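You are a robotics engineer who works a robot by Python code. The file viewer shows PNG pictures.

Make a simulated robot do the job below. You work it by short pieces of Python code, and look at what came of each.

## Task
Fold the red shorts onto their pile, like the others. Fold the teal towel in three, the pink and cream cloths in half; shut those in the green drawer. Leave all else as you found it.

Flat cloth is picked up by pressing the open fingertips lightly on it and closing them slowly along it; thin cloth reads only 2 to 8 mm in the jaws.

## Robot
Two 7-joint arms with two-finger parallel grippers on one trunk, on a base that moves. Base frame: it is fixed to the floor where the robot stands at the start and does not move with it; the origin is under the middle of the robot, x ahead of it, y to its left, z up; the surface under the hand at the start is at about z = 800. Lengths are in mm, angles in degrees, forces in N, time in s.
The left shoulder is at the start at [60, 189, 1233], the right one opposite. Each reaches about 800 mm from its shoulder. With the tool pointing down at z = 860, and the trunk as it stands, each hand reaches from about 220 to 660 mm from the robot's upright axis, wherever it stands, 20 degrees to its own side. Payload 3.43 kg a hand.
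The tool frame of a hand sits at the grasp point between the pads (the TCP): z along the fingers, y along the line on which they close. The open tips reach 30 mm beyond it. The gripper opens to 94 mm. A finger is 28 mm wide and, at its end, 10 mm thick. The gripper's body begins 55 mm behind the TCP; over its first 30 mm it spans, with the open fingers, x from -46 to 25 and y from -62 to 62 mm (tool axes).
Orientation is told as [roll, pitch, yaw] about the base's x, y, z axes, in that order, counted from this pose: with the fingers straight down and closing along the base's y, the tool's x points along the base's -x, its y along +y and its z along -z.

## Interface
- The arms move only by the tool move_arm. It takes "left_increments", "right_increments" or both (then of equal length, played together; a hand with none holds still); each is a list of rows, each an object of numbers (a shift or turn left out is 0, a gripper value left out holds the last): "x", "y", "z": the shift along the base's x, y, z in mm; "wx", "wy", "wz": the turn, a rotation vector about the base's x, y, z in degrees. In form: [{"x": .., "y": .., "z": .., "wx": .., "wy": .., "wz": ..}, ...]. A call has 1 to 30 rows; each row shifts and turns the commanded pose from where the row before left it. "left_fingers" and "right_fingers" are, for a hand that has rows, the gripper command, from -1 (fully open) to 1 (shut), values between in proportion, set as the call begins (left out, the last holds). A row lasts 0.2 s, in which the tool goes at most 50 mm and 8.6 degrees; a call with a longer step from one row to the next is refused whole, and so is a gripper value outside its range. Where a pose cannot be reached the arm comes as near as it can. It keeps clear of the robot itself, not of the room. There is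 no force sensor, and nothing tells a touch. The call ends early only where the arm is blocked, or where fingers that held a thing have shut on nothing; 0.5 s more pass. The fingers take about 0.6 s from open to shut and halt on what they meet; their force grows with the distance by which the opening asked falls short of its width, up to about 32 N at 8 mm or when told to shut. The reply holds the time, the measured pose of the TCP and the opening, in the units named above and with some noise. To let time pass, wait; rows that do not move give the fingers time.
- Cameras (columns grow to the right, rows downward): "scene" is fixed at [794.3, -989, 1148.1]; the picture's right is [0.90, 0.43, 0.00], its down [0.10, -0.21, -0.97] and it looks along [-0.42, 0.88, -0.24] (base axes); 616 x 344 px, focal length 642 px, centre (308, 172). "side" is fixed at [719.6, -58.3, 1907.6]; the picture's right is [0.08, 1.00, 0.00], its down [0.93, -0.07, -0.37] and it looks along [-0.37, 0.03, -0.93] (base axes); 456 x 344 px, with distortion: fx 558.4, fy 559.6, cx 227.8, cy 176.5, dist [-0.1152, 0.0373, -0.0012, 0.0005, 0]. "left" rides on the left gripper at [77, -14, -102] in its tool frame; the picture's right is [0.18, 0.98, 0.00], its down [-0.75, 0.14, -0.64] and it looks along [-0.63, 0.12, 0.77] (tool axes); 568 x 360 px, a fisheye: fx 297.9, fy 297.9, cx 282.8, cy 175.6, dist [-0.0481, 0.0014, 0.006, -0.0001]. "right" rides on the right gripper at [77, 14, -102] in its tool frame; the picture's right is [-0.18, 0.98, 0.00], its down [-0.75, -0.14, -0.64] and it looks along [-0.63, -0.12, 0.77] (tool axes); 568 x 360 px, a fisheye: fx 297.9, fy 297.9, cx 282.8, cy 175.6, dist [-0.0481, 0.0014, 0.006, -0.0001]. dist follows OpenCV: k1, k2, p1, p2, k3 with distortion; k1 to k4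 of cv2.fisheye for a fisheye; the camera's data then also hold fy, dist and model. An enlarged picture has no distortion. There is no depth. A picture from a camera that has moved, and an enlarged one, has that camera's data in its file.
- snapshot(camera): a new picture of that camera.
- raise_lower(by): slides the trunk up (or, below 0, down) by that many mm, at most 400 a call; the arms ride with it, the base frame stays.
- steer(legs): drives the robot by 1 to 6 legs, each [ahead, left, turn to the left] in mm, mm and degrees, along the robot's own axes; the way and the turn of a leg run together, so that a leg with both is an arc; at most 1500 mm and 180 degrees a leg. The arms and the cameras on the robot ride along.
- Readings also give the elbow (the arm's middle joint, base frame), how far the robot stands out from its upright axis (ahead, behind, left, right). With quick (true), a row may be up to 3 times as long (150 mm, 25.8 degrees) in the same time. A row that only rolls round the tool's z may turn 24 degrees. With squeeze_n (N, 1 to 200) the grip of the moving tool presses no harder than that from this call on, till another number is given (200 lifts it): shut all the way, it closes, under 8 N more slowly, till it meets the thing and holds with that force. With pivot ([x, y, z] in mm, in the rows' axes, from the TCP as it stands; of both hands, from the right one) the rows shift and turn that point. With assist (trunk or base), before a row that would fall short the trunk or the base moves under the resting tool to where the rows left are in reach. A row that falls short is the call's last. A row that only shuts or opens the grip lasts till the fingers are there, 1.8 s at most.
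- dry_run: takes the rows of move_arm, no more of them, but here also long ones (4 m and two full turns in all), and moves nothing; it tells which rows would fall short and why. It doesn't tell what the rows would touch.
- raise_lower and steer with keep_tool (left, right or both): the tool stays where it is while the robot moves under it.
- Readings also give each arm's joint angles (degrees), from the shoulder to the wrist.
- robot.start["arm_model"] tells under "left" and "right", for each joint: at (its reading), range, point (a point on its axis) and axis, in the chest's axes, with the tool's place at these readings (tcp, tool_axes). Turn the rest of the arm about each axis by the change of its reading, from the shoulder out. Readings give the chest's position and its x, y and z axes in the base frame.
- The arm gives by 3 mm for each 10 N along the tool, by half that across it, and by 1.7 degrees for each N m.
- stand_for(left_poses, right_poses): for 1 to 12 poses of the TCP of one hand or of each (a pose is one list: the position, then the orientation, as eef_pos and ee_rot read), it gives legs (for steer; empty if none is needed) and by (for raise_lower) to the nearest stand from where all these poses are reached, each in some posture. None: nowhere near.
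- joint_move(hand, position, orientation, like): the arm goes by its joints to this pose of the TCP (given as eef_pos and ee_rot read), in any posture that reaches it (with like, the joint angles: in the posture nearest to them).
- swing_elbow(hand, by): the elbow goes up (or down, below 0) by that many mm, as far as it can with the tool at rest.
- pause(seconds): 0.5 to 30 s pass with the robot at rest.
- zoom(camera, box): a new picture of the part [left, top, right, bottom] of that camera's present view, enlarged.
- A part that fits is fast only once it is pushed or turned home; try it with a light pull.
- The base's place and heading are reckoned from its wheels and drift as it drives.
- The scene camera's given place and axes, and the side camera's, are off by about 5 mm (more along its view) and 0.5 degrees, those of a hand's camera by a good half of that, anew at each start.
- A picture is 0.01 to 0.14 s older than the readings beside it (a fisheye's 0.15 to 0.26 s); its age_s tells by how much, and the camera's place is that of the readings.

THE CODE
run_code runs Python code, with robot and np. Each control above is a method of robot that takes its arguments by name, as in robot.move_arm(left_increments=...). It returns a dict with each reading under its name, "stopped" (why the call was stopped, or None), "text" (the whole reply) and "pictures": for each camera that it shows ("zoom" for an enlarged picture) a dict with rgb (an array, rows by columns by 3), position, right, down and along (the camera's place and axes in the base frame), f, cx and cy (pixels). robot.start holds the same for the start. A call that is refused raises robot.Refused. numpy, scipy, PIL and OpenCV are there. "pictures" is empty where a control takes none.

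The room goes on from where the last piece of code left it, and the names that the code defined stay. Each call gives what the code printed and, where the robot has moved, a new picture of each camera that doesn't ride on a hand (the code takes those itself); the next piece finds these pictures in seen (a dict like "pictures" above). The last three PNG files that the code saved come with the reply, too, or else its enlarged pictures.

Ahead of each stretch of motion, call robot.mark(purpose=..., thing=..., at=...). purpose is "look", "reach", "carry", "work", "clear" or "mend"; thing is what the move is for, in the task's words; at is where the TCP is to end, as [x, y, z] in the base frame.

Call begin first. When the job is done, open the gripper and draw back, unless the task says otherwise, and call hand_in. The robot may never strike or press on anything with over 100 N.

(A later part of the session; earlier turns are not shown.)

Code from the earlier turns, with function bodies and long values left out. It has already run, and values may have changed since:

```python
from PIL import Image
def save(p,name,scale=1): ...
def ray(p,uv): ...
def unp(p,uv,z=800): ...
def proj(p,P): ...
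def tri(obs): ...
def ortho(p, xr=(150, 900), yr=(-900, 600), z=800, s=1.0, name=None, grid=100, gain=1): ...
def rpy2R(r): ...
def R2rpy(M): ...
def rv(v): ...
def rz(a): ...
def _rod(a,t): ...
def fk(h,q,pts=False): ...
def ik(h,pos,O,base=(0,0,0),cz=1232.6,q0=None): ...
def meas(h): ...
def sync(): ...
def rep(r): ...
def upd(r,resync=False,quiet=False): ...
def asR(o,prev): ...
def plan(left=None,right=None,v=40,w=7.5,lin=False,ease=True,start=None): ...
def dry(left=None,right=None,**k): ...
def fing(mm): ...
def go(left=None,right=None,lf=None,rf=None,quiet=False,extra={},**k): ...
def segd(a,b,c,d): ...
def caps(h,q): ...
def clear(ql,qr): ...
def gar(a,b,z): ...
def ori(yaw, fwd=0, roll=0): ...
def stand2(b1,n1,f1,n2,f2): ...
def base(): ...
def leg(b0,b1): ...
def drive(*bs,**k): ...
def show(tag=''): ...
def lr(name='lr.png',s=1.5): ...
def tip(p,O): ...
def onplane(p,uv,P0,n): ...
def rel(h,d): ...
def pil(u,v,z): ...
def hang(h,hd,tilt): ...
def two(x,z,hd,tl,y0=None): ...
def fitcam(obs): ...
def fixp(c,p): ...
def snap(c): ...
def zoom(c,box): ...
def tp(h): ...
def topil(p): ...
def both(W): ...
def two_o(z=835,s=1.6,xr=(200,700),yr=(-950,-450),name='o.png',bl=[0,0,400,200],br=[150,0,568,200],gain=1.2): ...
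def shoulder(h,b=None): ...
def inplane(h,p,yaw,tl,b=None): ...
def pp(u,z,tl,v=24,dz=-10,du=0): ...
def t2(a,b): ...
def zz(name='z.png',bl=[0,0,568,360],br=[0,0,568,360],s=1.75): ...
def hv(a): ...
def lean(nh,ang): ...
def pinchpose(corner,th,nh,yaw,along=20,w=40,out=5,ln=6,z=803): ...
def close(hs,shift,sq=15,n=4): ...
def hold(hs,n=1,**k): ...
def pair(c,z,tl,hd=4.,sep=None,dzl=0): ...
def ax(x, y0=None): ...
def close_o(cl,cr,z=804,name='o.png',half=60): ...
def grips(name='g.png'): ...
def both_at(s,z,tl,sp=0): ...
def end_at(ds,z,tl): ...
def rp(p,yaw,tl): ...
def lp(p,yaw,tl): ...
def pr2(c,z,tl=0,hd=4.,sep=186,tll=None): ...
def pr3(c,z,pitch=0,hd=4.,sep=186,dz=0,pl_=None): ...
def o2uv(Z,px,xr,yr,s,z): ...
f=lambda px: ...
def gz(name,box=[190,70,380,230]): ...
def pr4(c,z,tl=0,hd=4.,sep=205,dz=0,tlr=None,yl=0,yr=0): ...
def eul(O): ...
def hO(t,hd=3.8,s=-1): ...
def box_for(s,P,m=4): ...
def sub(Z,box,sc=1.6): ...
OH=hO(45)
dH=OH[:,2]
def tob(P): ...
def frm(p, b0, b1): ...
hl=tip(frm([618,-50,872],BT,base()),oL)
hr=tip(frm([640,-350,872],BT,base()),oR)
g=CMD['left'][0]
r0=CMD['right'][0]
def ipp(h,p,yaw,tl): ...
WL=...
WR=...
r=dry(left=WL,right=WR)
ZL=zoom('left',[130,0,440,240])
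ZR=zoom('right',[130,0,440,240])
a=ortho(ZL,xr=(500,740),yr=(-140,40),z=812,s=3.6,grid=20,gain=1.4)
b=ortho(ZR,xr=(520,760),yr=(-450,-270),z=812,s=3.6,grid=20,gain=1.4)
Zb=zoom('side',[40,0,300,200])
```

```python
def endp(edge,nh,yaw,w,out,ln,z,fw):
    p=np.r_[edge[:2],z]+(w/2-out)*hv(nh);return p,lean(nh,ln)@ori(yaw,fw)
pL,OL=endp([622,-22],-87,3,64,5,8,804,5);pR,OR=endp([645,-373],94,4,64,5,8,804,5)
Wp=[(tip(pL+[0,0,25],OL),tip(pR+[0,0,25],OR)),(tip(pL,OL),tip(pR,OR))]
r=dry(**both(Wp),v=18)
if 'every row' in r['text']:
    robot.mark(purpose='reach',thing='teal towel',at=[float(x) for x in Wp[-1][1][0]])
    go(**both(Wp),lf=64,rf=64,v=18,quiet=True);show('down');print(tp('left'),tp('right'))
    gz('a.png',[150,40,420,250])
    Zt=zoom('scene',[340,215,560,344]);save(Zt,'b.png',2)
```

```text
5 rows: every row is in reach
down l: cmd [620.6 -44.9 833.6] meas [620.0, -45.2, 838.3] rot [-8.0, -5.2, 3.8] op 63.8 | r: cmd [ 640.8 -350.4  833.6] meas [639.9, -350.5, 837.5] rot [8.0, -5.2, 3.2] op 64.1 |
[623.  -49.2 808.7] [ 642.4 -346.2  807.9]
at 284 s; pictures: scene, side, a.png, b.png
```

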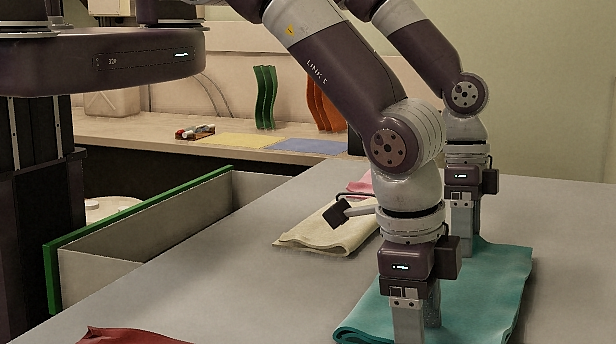

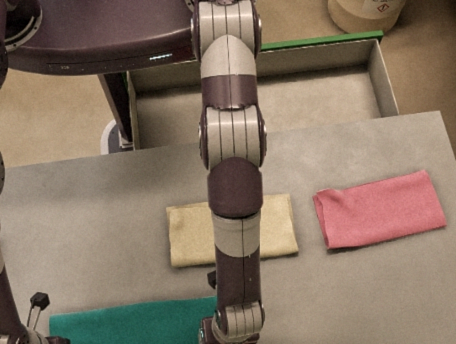

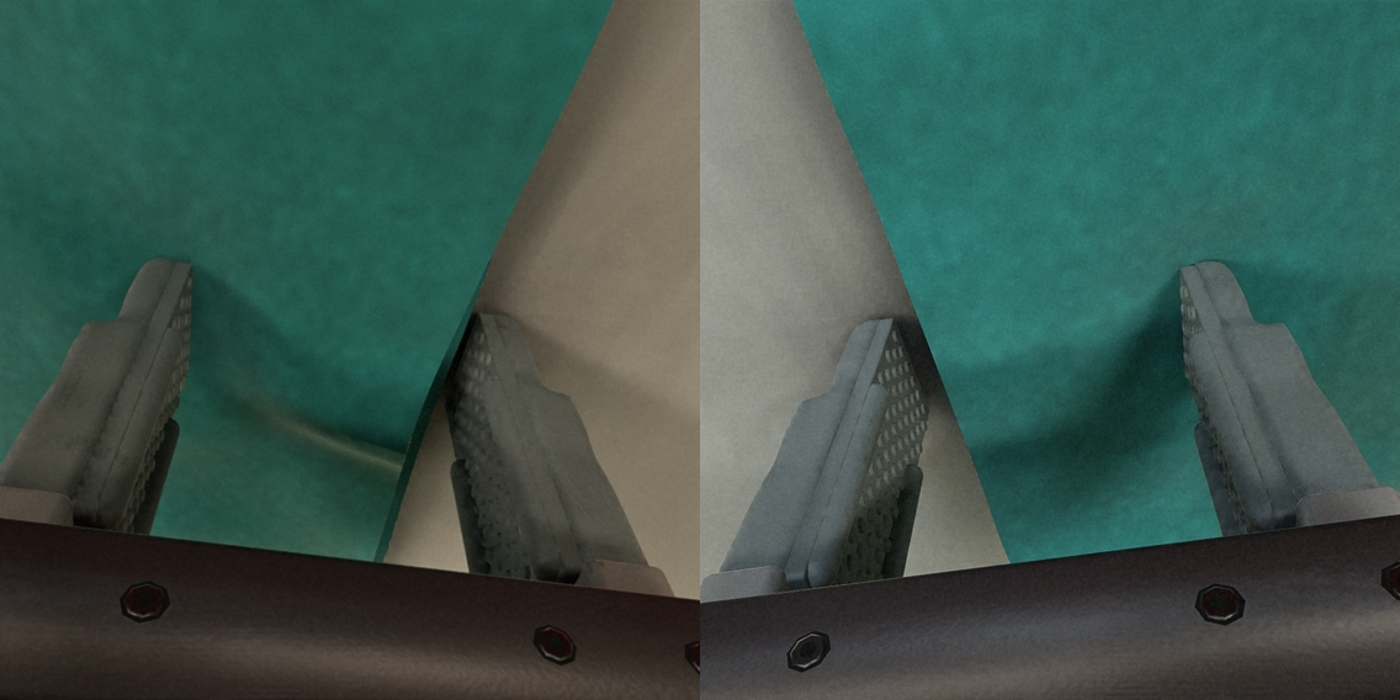

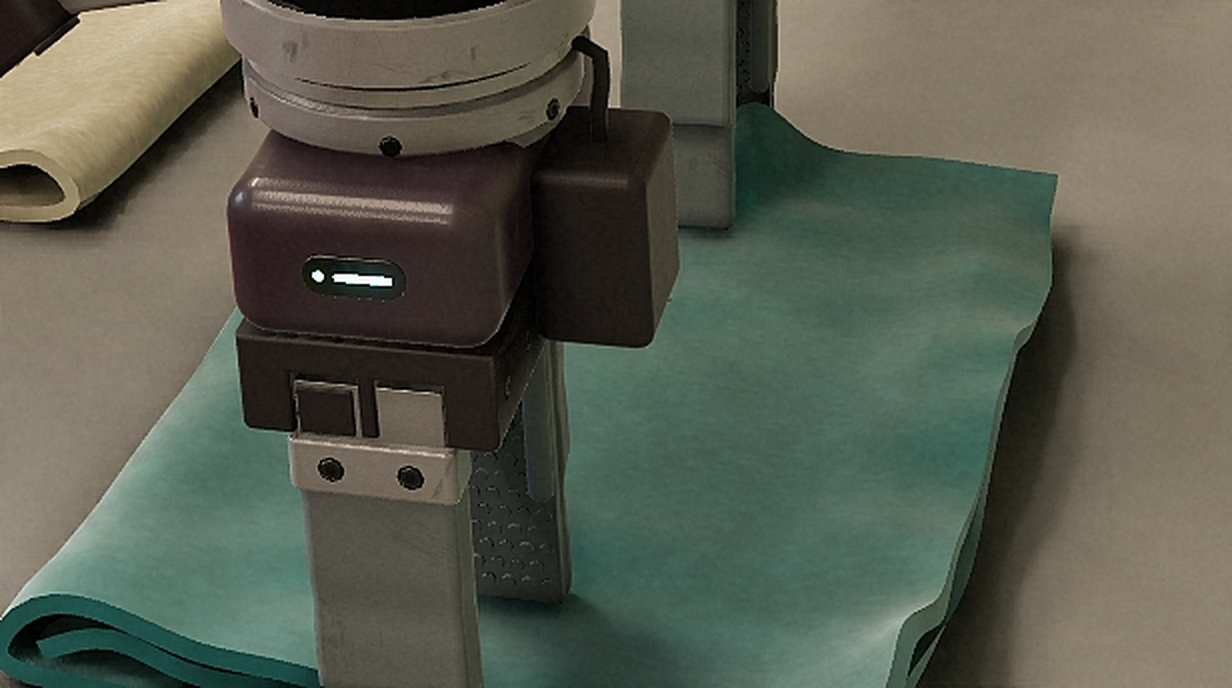

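```python
pL2=pL+15*hv(-87)+[0,0,0.5];pR2=pR+15*hv(94)+[0,0,0.0]
OL2=lean(-87,13)@ori(3,5);OR2=lean(94,13)@ori(4,5)
go(left=[tip(pL2,OL2)],right=[tip(pR2,OR2)],lf=0,rf=0,v=4.3,w=1.7,ease=False,extra=dict(squeeze_n=28),quiet=True);show('closed');print(tp('left'),tp('right'))
gz('a.png',[150,40,420,250])
Zt=zoom('scene',[320,215,560,344]);save(Zt,'b.png',2)
```

```text
closed l: cmd [621.2 -57.4 833.6] meas [621.2, -57.6, 838.2] rot [-13.1, -4.9, 4.3] op 20.7 | r: cmd [ 639.9 -338.   833.1] meas [640.1, -337.4, 837.2] rot [13.6, -5.1, 3.0] op 17.1 |
[624.2 -64.2 809.1] [ 642.3 -330.2  808.2]
at 286 s; pictures: scene, side, a.png, b.png
```

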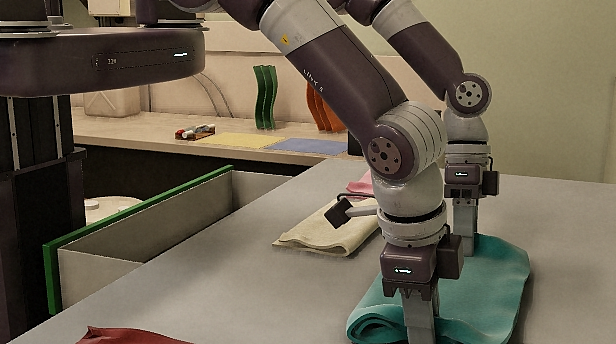

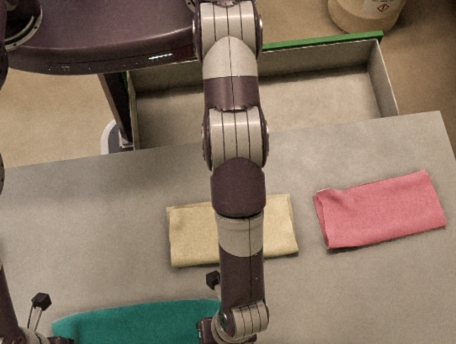

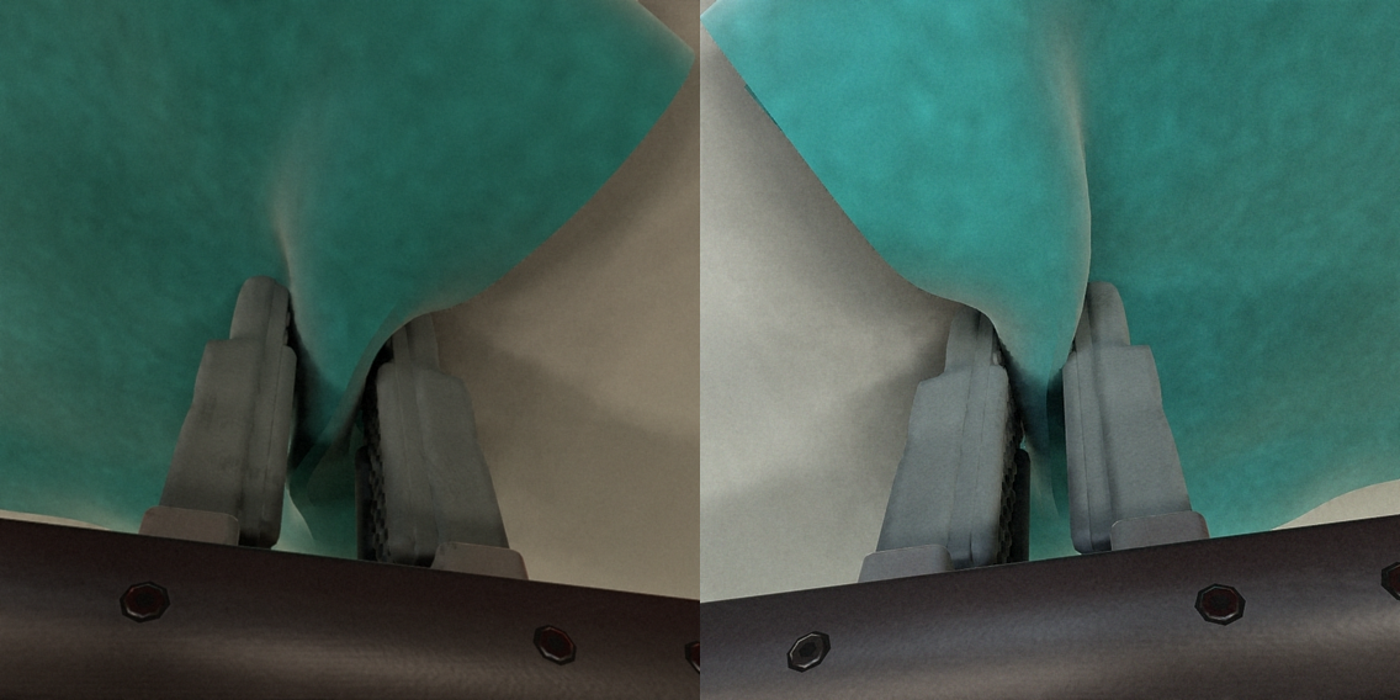

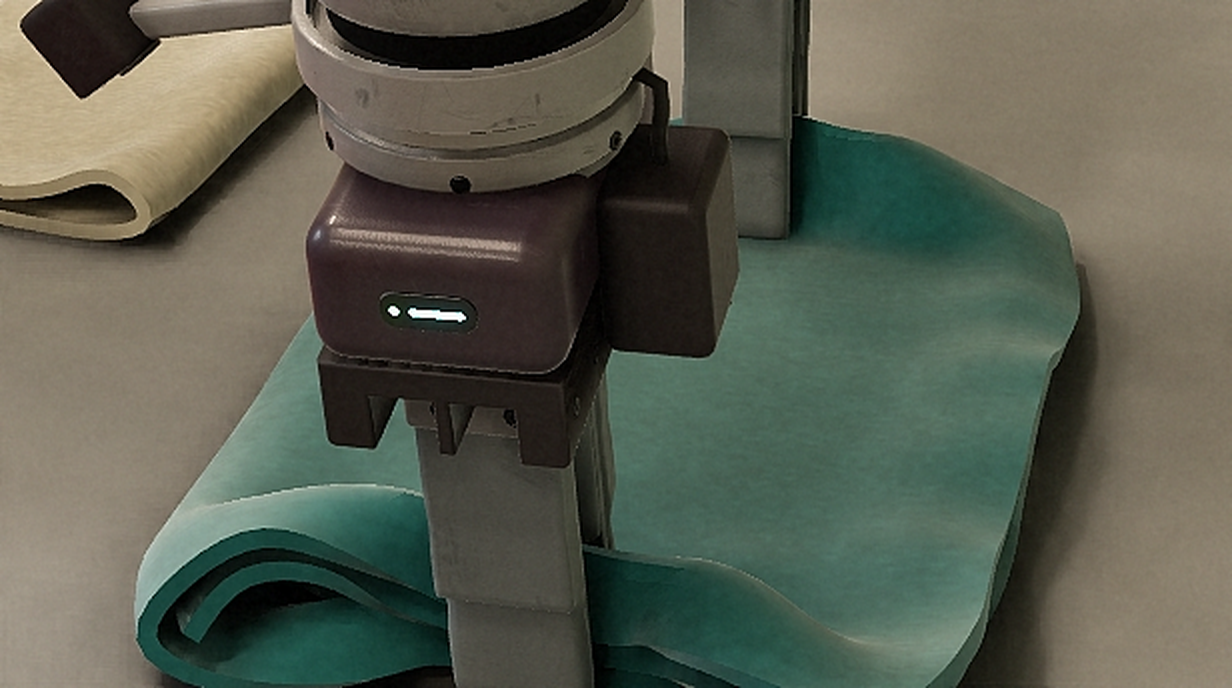

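```python
OL3=lean(-87,10)@ori(3,6);OR3=lean(94,10)@ori(4,6)
Wp=[(tip(pL2+[-2,1,30],OL2),tip(pR2+[-2,-1,30],OR2)),(tip(pL2+[-25,1,98],OL3),tip(pR2+[-25,-3,98],OR3))]
r=dry(**both(Wp),v=22)
if 'every row' in r['text']:
    robot.mark(purpose='carry',thing='teal towel',at=[float(x) for x in Wp[-1][1][0]])
    go(**both(Wp),lf=0,rf=0,v=22,extra=dict(squeeze_n=200))
    gz('a.png',[100,0,470,260])
    Zt=zoom('scene',[300,170,560,344]);save(Zt,'b.png',2)
```

```text
6 rows: every row is in reach
t 287.5 stop None base [11.9, -198.9, 4.1] cz 1233.0
  left [595.3, -60.5, 931.9] [-10.8, -6.1, 4.0] open 10.9 q [-5.6, 69.7, -3.5, 74.3, 18.5, 33.6, -10.1]
  right [613.6, -336.8, 931.0] [10.8, -5.6, 2.9] open 12.6 q [2.8, 63.3, 9.7, 67.0, 18.9, 36.0, -17.1]
at 288 s; pictures: scene, side, a.png, b.png
```

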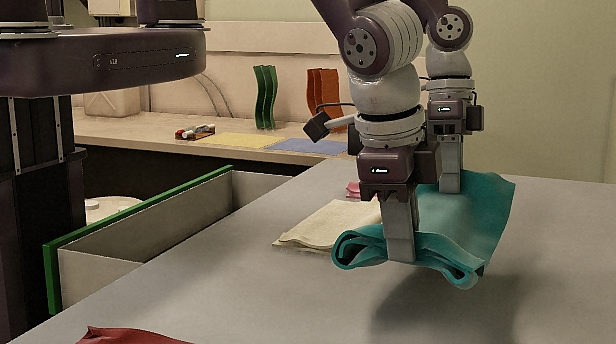

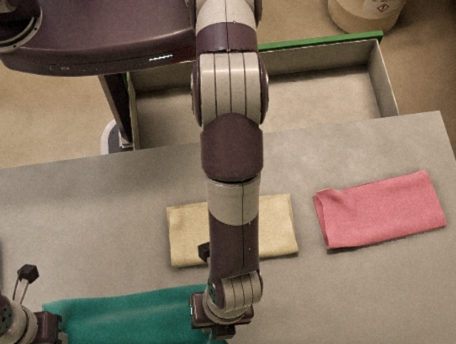

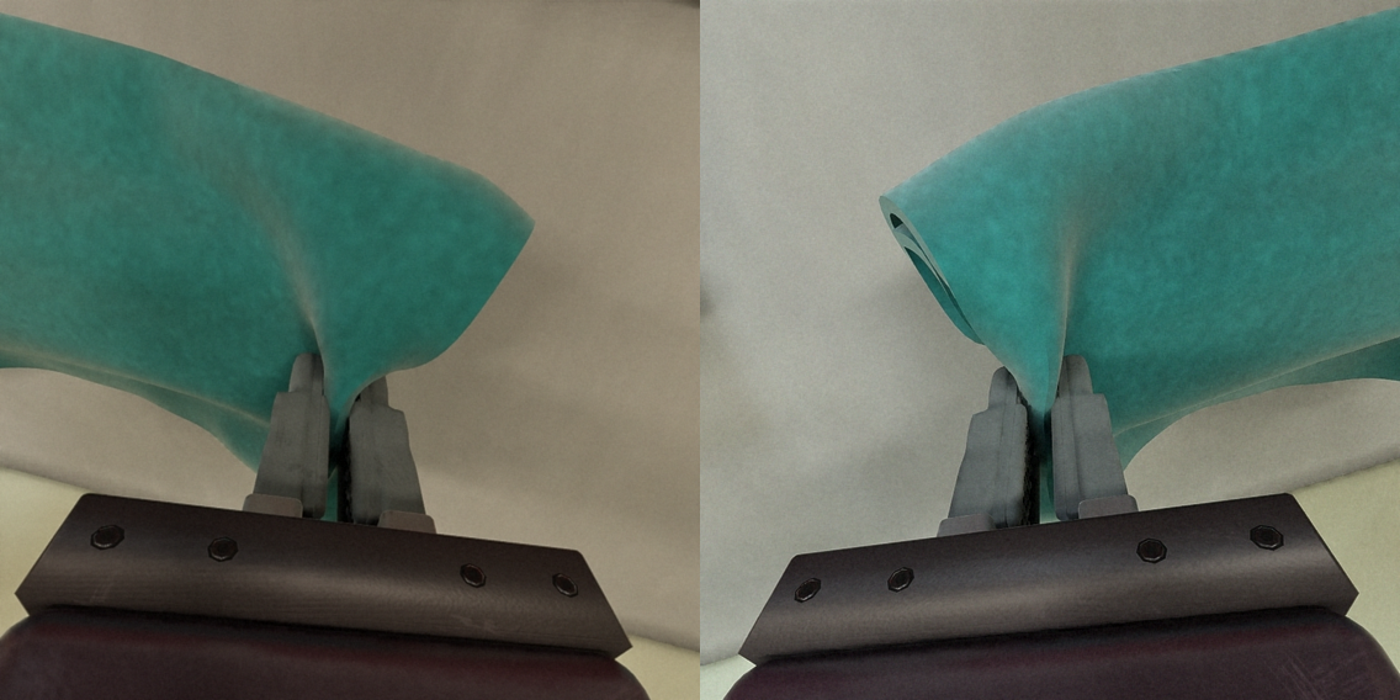

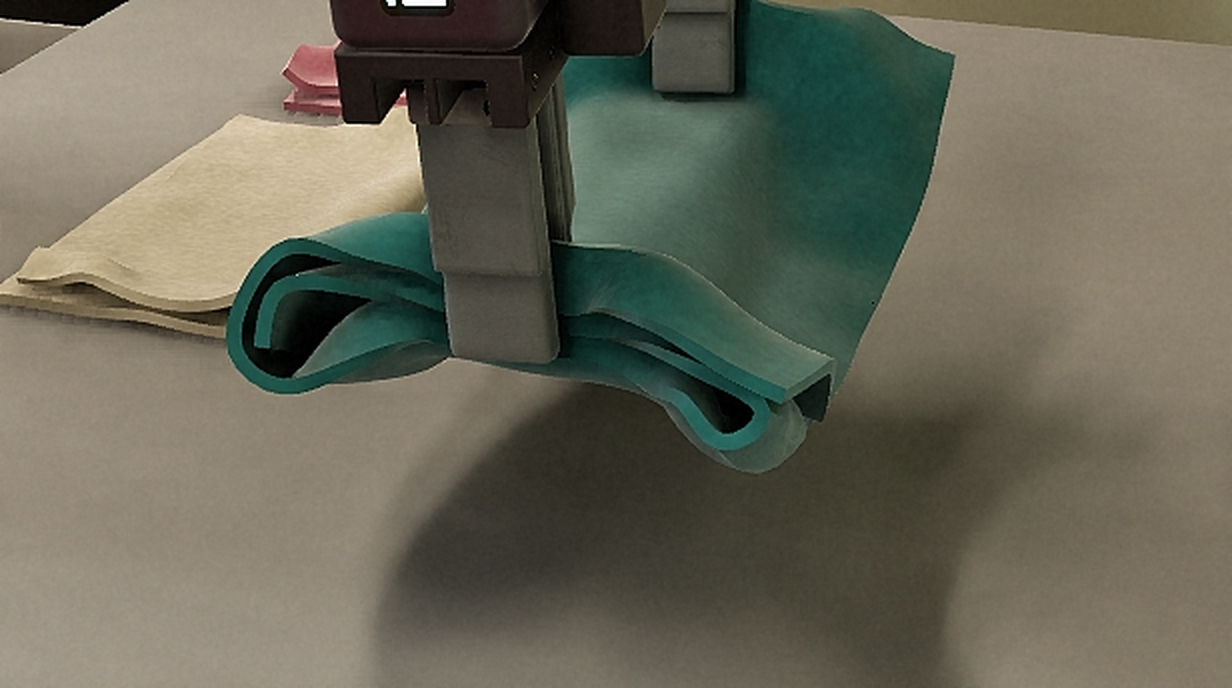

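```python
BP=np.array([-192,-15,3.8])
def pe(c,z,sep,ln,fw=0,hd=3.8):
    c=np.array([c[0],c[1],z],float);n=hv(hd+90)
    return tip(c+n*sep/2,lean(hd-90,ln)@ori(hd,fw)),tip(c-n*sep/2,lean(hd+90,ln)@ori(hd,fw))
print('sep now',np.linalg.norm(tp('left')-tp('right')))
for z in (900,780,668):
    w=pe((78,55),z,268,8)
    print([(np.round(ik(h,*w[i],BP,1235)[0]).astype(int).tolist(),round(float(ik(h,*w[i],BP,1235)[1]),1)) for i,h in enumerate(('left','right'))])
robot.mark(purpose='carry',thing='teal towel',at=[87.,-79.,698.])
drive(BP+[-5,4,0])
Zt=zoom('scene',[200,100,460,300]);save(Zt,'b.png',1.6)
```

```text
sep now 265.72102813134893
[([8, -8, 85, 95, 40, 12, -48], 0.0), ([-19, -8, 86, 91, 43, 11, -23], 0.0)]
[([8, 56, 40, 107, -21, -23, 11], 0.0), ([-19, 57, 37, 107, -18, -25, 36], 0.0)]
[([8, 80, 36, 87, -21, -23, 11], 0.0), ([-19, 81, 33, 87, -19, -25, 36], 0.0)]
legs [[-195.5, 201.8, -0.3]]
t 290.7 stop None base [-186.7, -23.4, 3.7] cz 1232.9
  left [394.4, 114.2, 932.3] [-10.8, -6.2, 3.5] open 10.9 q [-5.6, 69.7, -3.5, 74.4, 18.6, 33.5, -10.1]
  right [409.6, -161.8, 931.7] [10.6, -5.9, 2.4] open 12.3 q [2.7, 63.0, 9.8, 67.3, 18.8, 35.6, -17.1]
at 292 s; pictures: scene, side, b.png
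```

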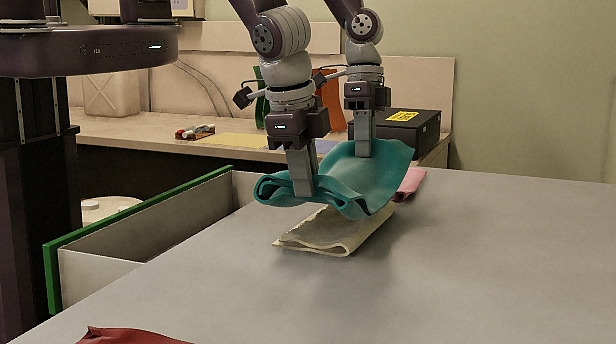

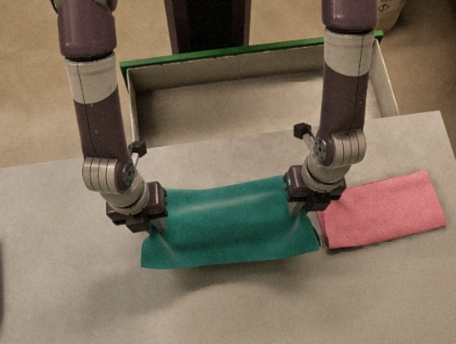

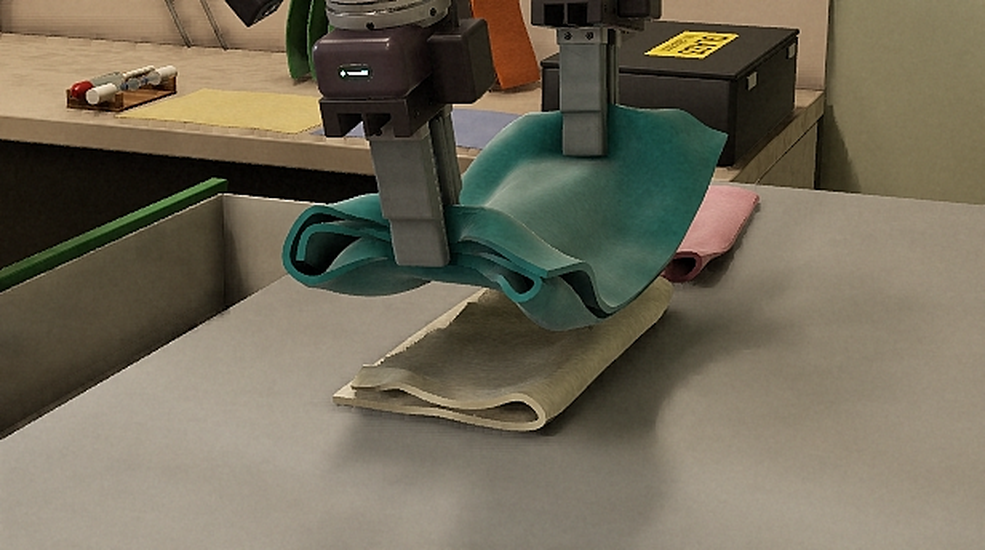

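```python
def pi_(c,z,sep,tl=0,hd=3.8):
    c=np.array([c[0],c[1],z],float);n=hv(hd+90);a=c+n*sep/2;b_=c-n*sep/2
    return tip(a,inplane('left',a,hd,tl)),tip(b_,inplane('right',b_,hd,tl))
Wp=[pi_((290,0),892,267,2),pi_((160,35),876,268,0),pi_((84,52),838,268,0),pi_((78,55),770,268,0)]
r=dry(**both(Wp+[pi_((78,55),668,268,0)]),v=32)
for w in Wp: print([np.round(ik(h,*w[i],base(),1235)[0]).astype(int).tolist() for i,h in enumerate(('left','right'))])
```

```text
17 rows: every row is in reach
[[-9, 49, 19, 90, 0, 19, 9], [-7, 49, 19, 91, 0, 19, 6]]
[[-4, 38, 32, 111, 0, -1, 4], [-18, 42, 27, 112, 8, 0, 9]]
[[1, 40, 43, 115, 0, -18, -1], [-28, 42, 40, 112, 0, -13, 28]]
[[2, 54, 46, 103, 0, -23, -2], [-29, 55, 41, 101, 0, -17, 29]]
at 292 s; pictures: scene, side
```

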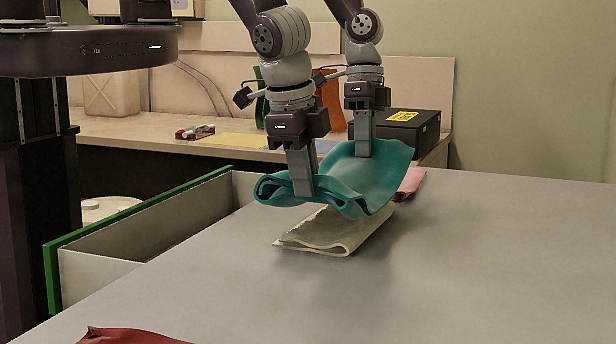

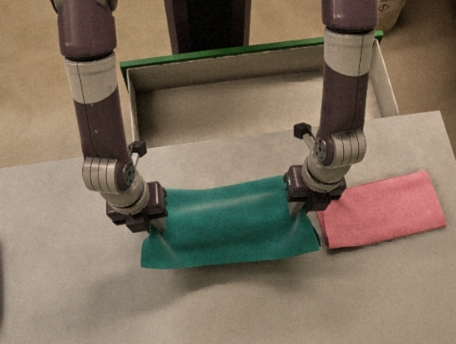

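```python
Wp=[pi_((290,0),898,268,2),pi_((160,35),882,269,0),pi_((84,52),846,270,0),pi_((78,55),775,270,0)]
robot.mark(purpose='carry',thing='teal towel',at=[87.,-79.,698.])
go(**both(Wp),v=32)
Zb=zoom('side',[110,10,410,210]);save(Zb,'a.png',2.2)
Zt=zoom('scene',[40,100,340,320]);save(Zt,'b.png',1.8)
gz('c.png',[60,0,508,300])
```

```text
t 295.1 stop None base [-186.7, -23.4, 3.7] cz 1233.0
  left [68.6, 188.6, 804.3] [-0.7, -0.2, 3.5] open 10.1 q [2.4, 61.5, 31.0, 114.3, -1.5, -27.1, -0.9]
  right [88.8, -77.2, 804.0] [0.9, -0.3, 3.7] open 12.3 q [-28.6, 54.7, 39.7, 102.9, -2.1, -18.1, 30.4]
at 295 s; pictures: scene, side, a.png, b.png, c.png
```

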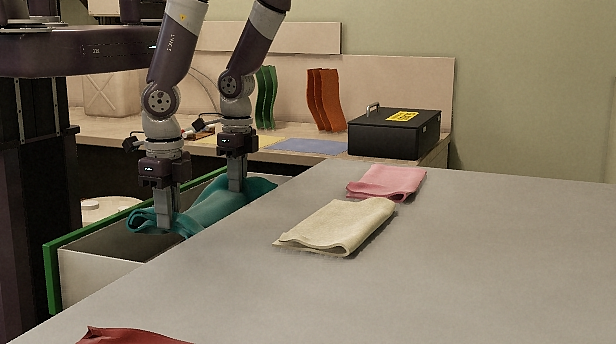

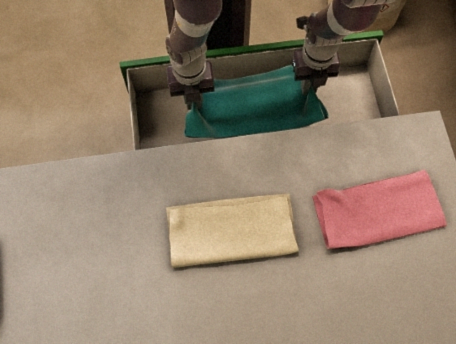

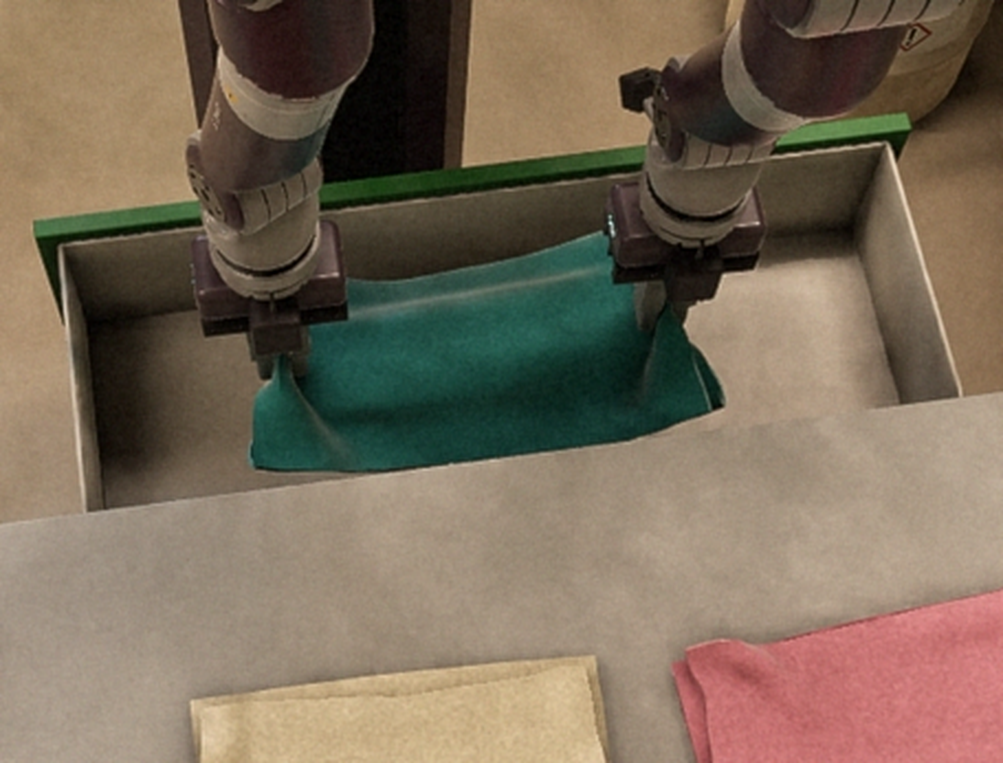

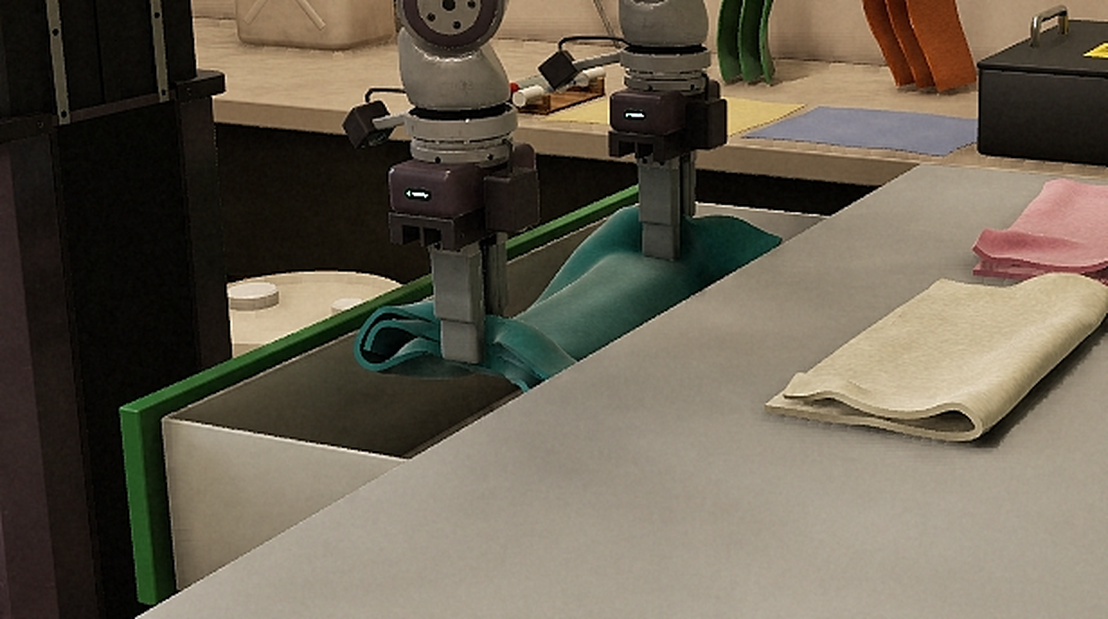

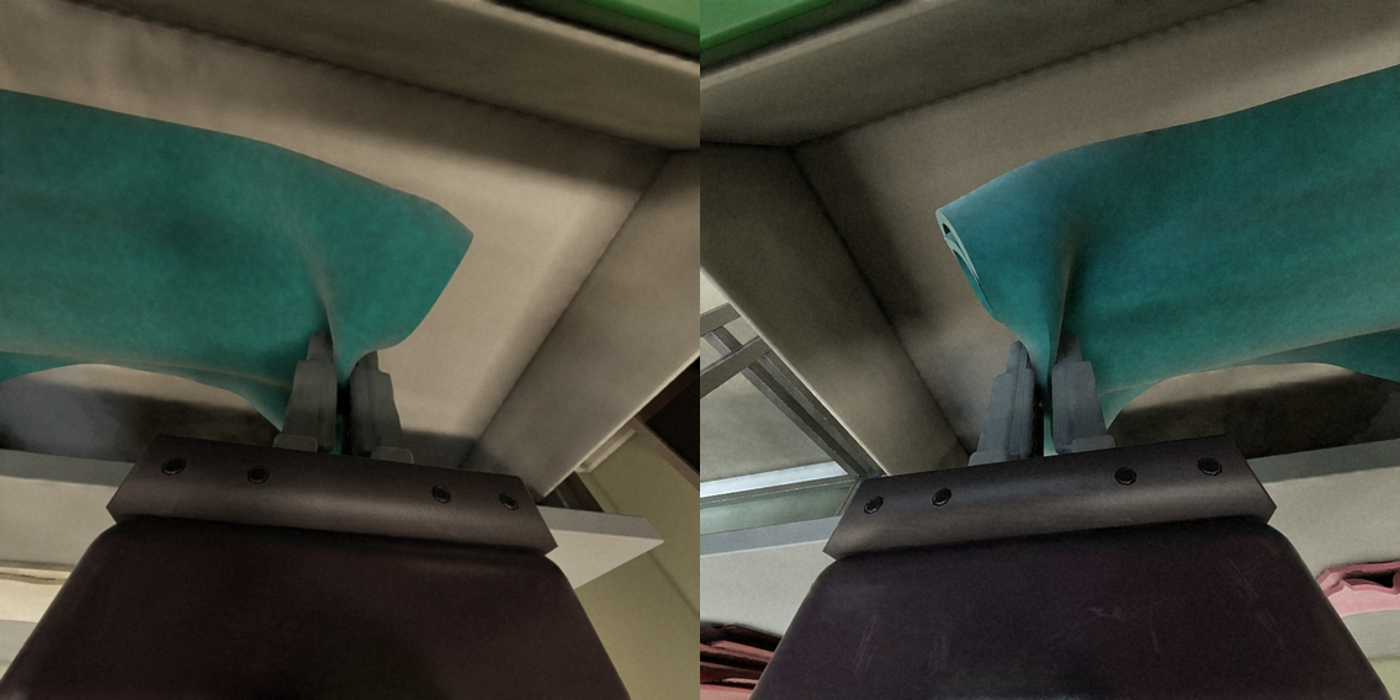

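```python
ZL=zoom('left',[60,0,508,300]);ZR=zoom('right',[60,0,508,300]);k=700/ZL['rgb'].shape[1]
print('floor corner L',tri([(ZL,np.array([670,150])/k),(Zb,np.array([856,232])/2.2)]))
print('floor corner R',tri([(ZR,np.array([790-700,146])/k),(Zb,np.array([88,324])/2.2)]))
for z in (655,):
    print('L floor',np.round(unp(ZL,np.array([[670,150],[200,10],[470,450]])/k,z),1))
    print('R floor',np.round(unp(ZR,np.array([[90,146],[540,10],[265,450]])/k,z),1))
print('L wall top',np.round(unp(ZL,np.array([[690,58],[480,5]])/k,765),1),'R',np.round(unp(ZR,np.array([[5,65],[230,5]])/k,765),1))
print('L edge',np.round(unp(ZL,np.array([[5,450],[640,516]])/k,800),1),'R edge',np.round(unp(ZR,np.array([[5,556],[690,438]])/k,800),1))
print('towel near corners',np.round(unp(ZL,np.array([[472,235]])/k,785),1),np.round(unp(ZR,np.array([[238,210]])/k,785),1))
Zc=zoom('scene',[100,120,160,160]);save(Zc,'a.png',1)
```

```text
floor corner L (array([-64. , 375.1, 645.7]), [2.332028435493804, 2.3320284354939034])
floor corner R (array([ -20. , -238. ,  648.7]), [6.078249200482019, 6.078249200482026])
L floor [[-63.7 370.  655. ]
 [-48.2  75.8 655. ]
 [237.6 396.7 655. ]]
R floor [[ -15.3 -228.4  655. ]
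 [ -36.9   44.7  655. ]
 [ 290.  -207.3  655. ]]
L wall top [[-58.9 268.  765. ]
 [-52.1 198.1 765. ]] R [[ -25.2 -171.9  765. ]
 [ -28.   -96.9  765. ]]
L edge [[164.7   8.4 800. ]
 [128.6 417.5 800. ]] R edge [[ 228.7 -382.2  800. ]
 [ 150.8  106.8  800. ]]
towel near corners [  1.  218.7 785. ] [  19.4 -106.6  785. ]
at 295 s; pictures: a.png
```

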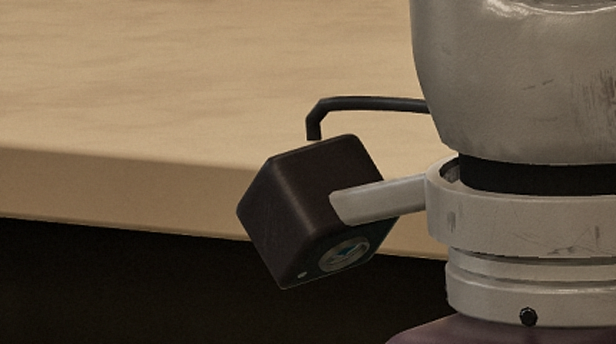

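```python
Wp=[pi_((98,56),738,270),pi_((103,57),712,270),pi_((84,55),686,270),pi_((72,55),667,270)]
r=dry(**both(Wp),v=18)
if 'every row' in r['text']:
    go(**both(Wp),v=18)
    Zb=zoom('side',[110,10,410,210]);save(Zb,'a.png',2.2)
    gz('c.png',[60,0,508,300]);print(tp('left'),tp('right'))
```

```text
8 rows: every row is in reach
t 297.5 stop None base [-186.7, -23.5, 3.7] cz 1233.3
  left [64.0, 188.5, 699.6] [-0.6, -0.7, 3.5] open 10.1 q [2.5, 82.0, 30.7, 94.0, -1.3, -27.4, -1.3]
  right [82.5, -77.6, 698.2] [1.0, -0.5, 3.6] open 12.0 q [-29.4, 76.6, 38.5, 83.0, -1.7, -19.0, 30.9]
[ 64.4 188.2 669.6] [ 82.7 -77.1 668.2]
at 298 s; pictures: scene, side, a.png, c.png
```

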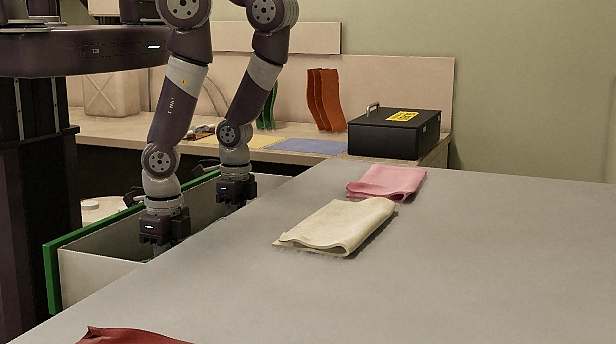

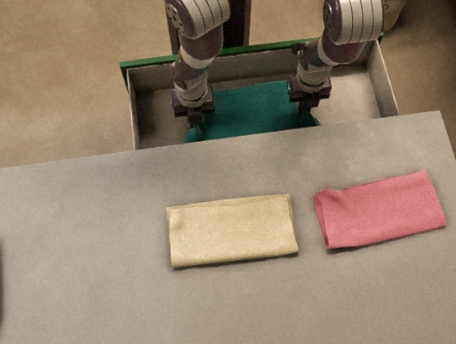

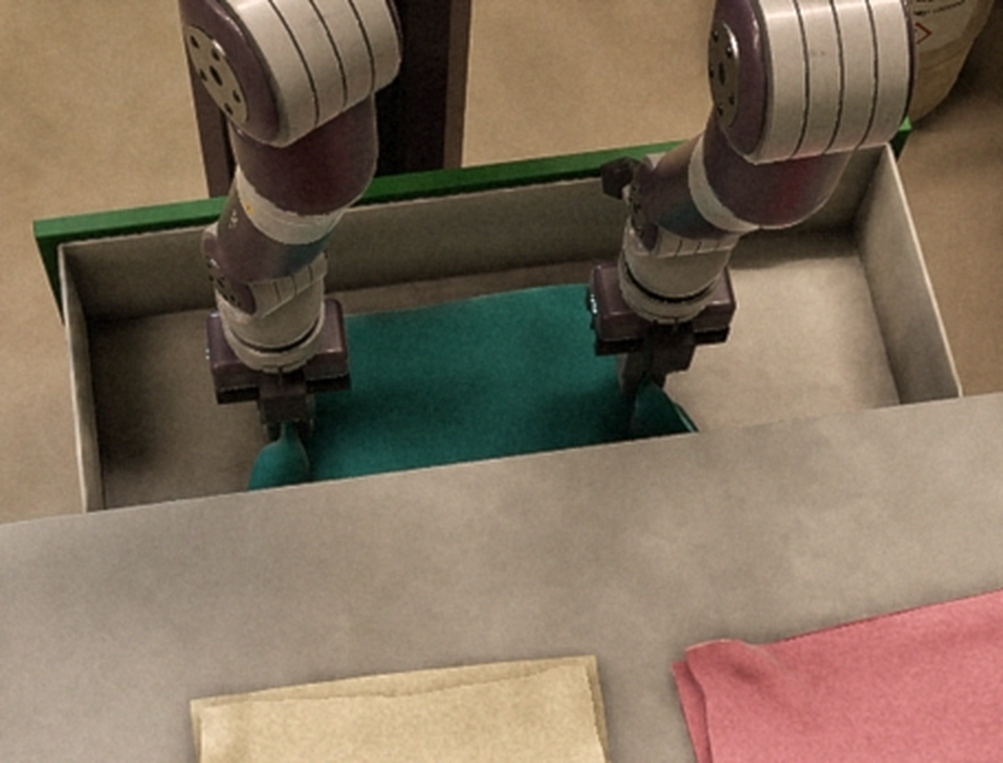

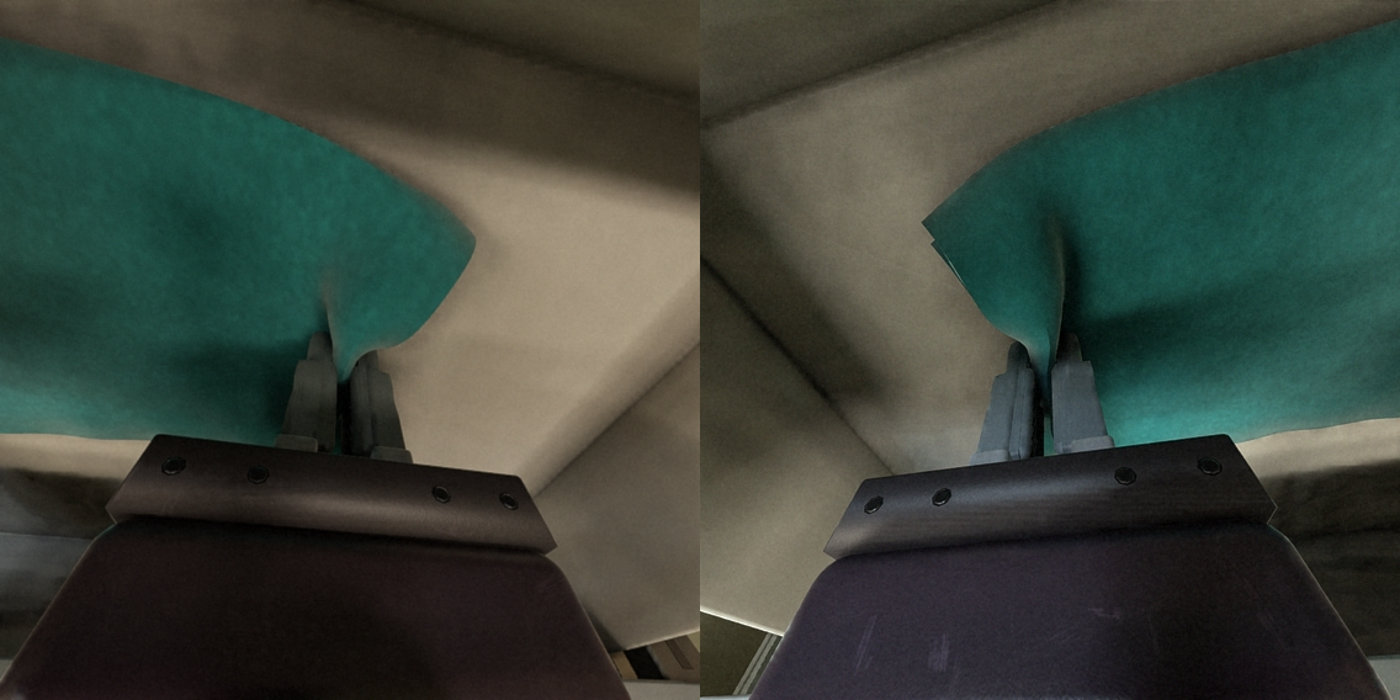

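```python
n=hv(93.8)
robot.mark(purpose='clear',thing='teal towel',at=[85.,-130.,800.])
go(left=[rel('left',10*n+[0,0,7]),rel('left',24*n+[0,0,9])],right=[rel('right',-10*n+[0,0,7]),rel('right',-24*n+[0,0,9])],lf=56,rf=56,v=9,ease=False,quiet=True)
go(left=[rel('left',26*n+[0,0,2]),rel('left',36*n+[0,0,40]),rel('left',30*n+[0,0,105])],right=[rel('right',-26*n+[0,0,2]),rel('right',-36*n+[0,0,40]),rel('right',-30*n+[0,0,105])],v=22)
Zb=zoom('side',[110,10,410,210]);save(Zb,'a.png',2.2)
gz('c.png',[60,0,508,300])
two_o(z=672,s=2,xr=(-70,230),yr=(-160,270),name='o.png',bl=[0,0,450,280],br=[118,0,568,280],gain=1.5)
```

```text
t 300.4 stop None base [-186.7, -23.4, 3.7] cz 1232.8
  left [59.3, 244.5, 811.0] [0.0, 0.0, 3.9] open 55.7 q [17.2, 59.0, 32.5, 113.7, 0.1, -25.3, -16.8]
  right [84.3, -133.3, 810.9] [0.0, -0.1, 3.8] open 56.3 q [-16.9, 52.2, 43.4, 106.3, 0.2, -22.1, 16.4]
at 300 s; pictures: scene, side, a.png, c.png, o.png
```

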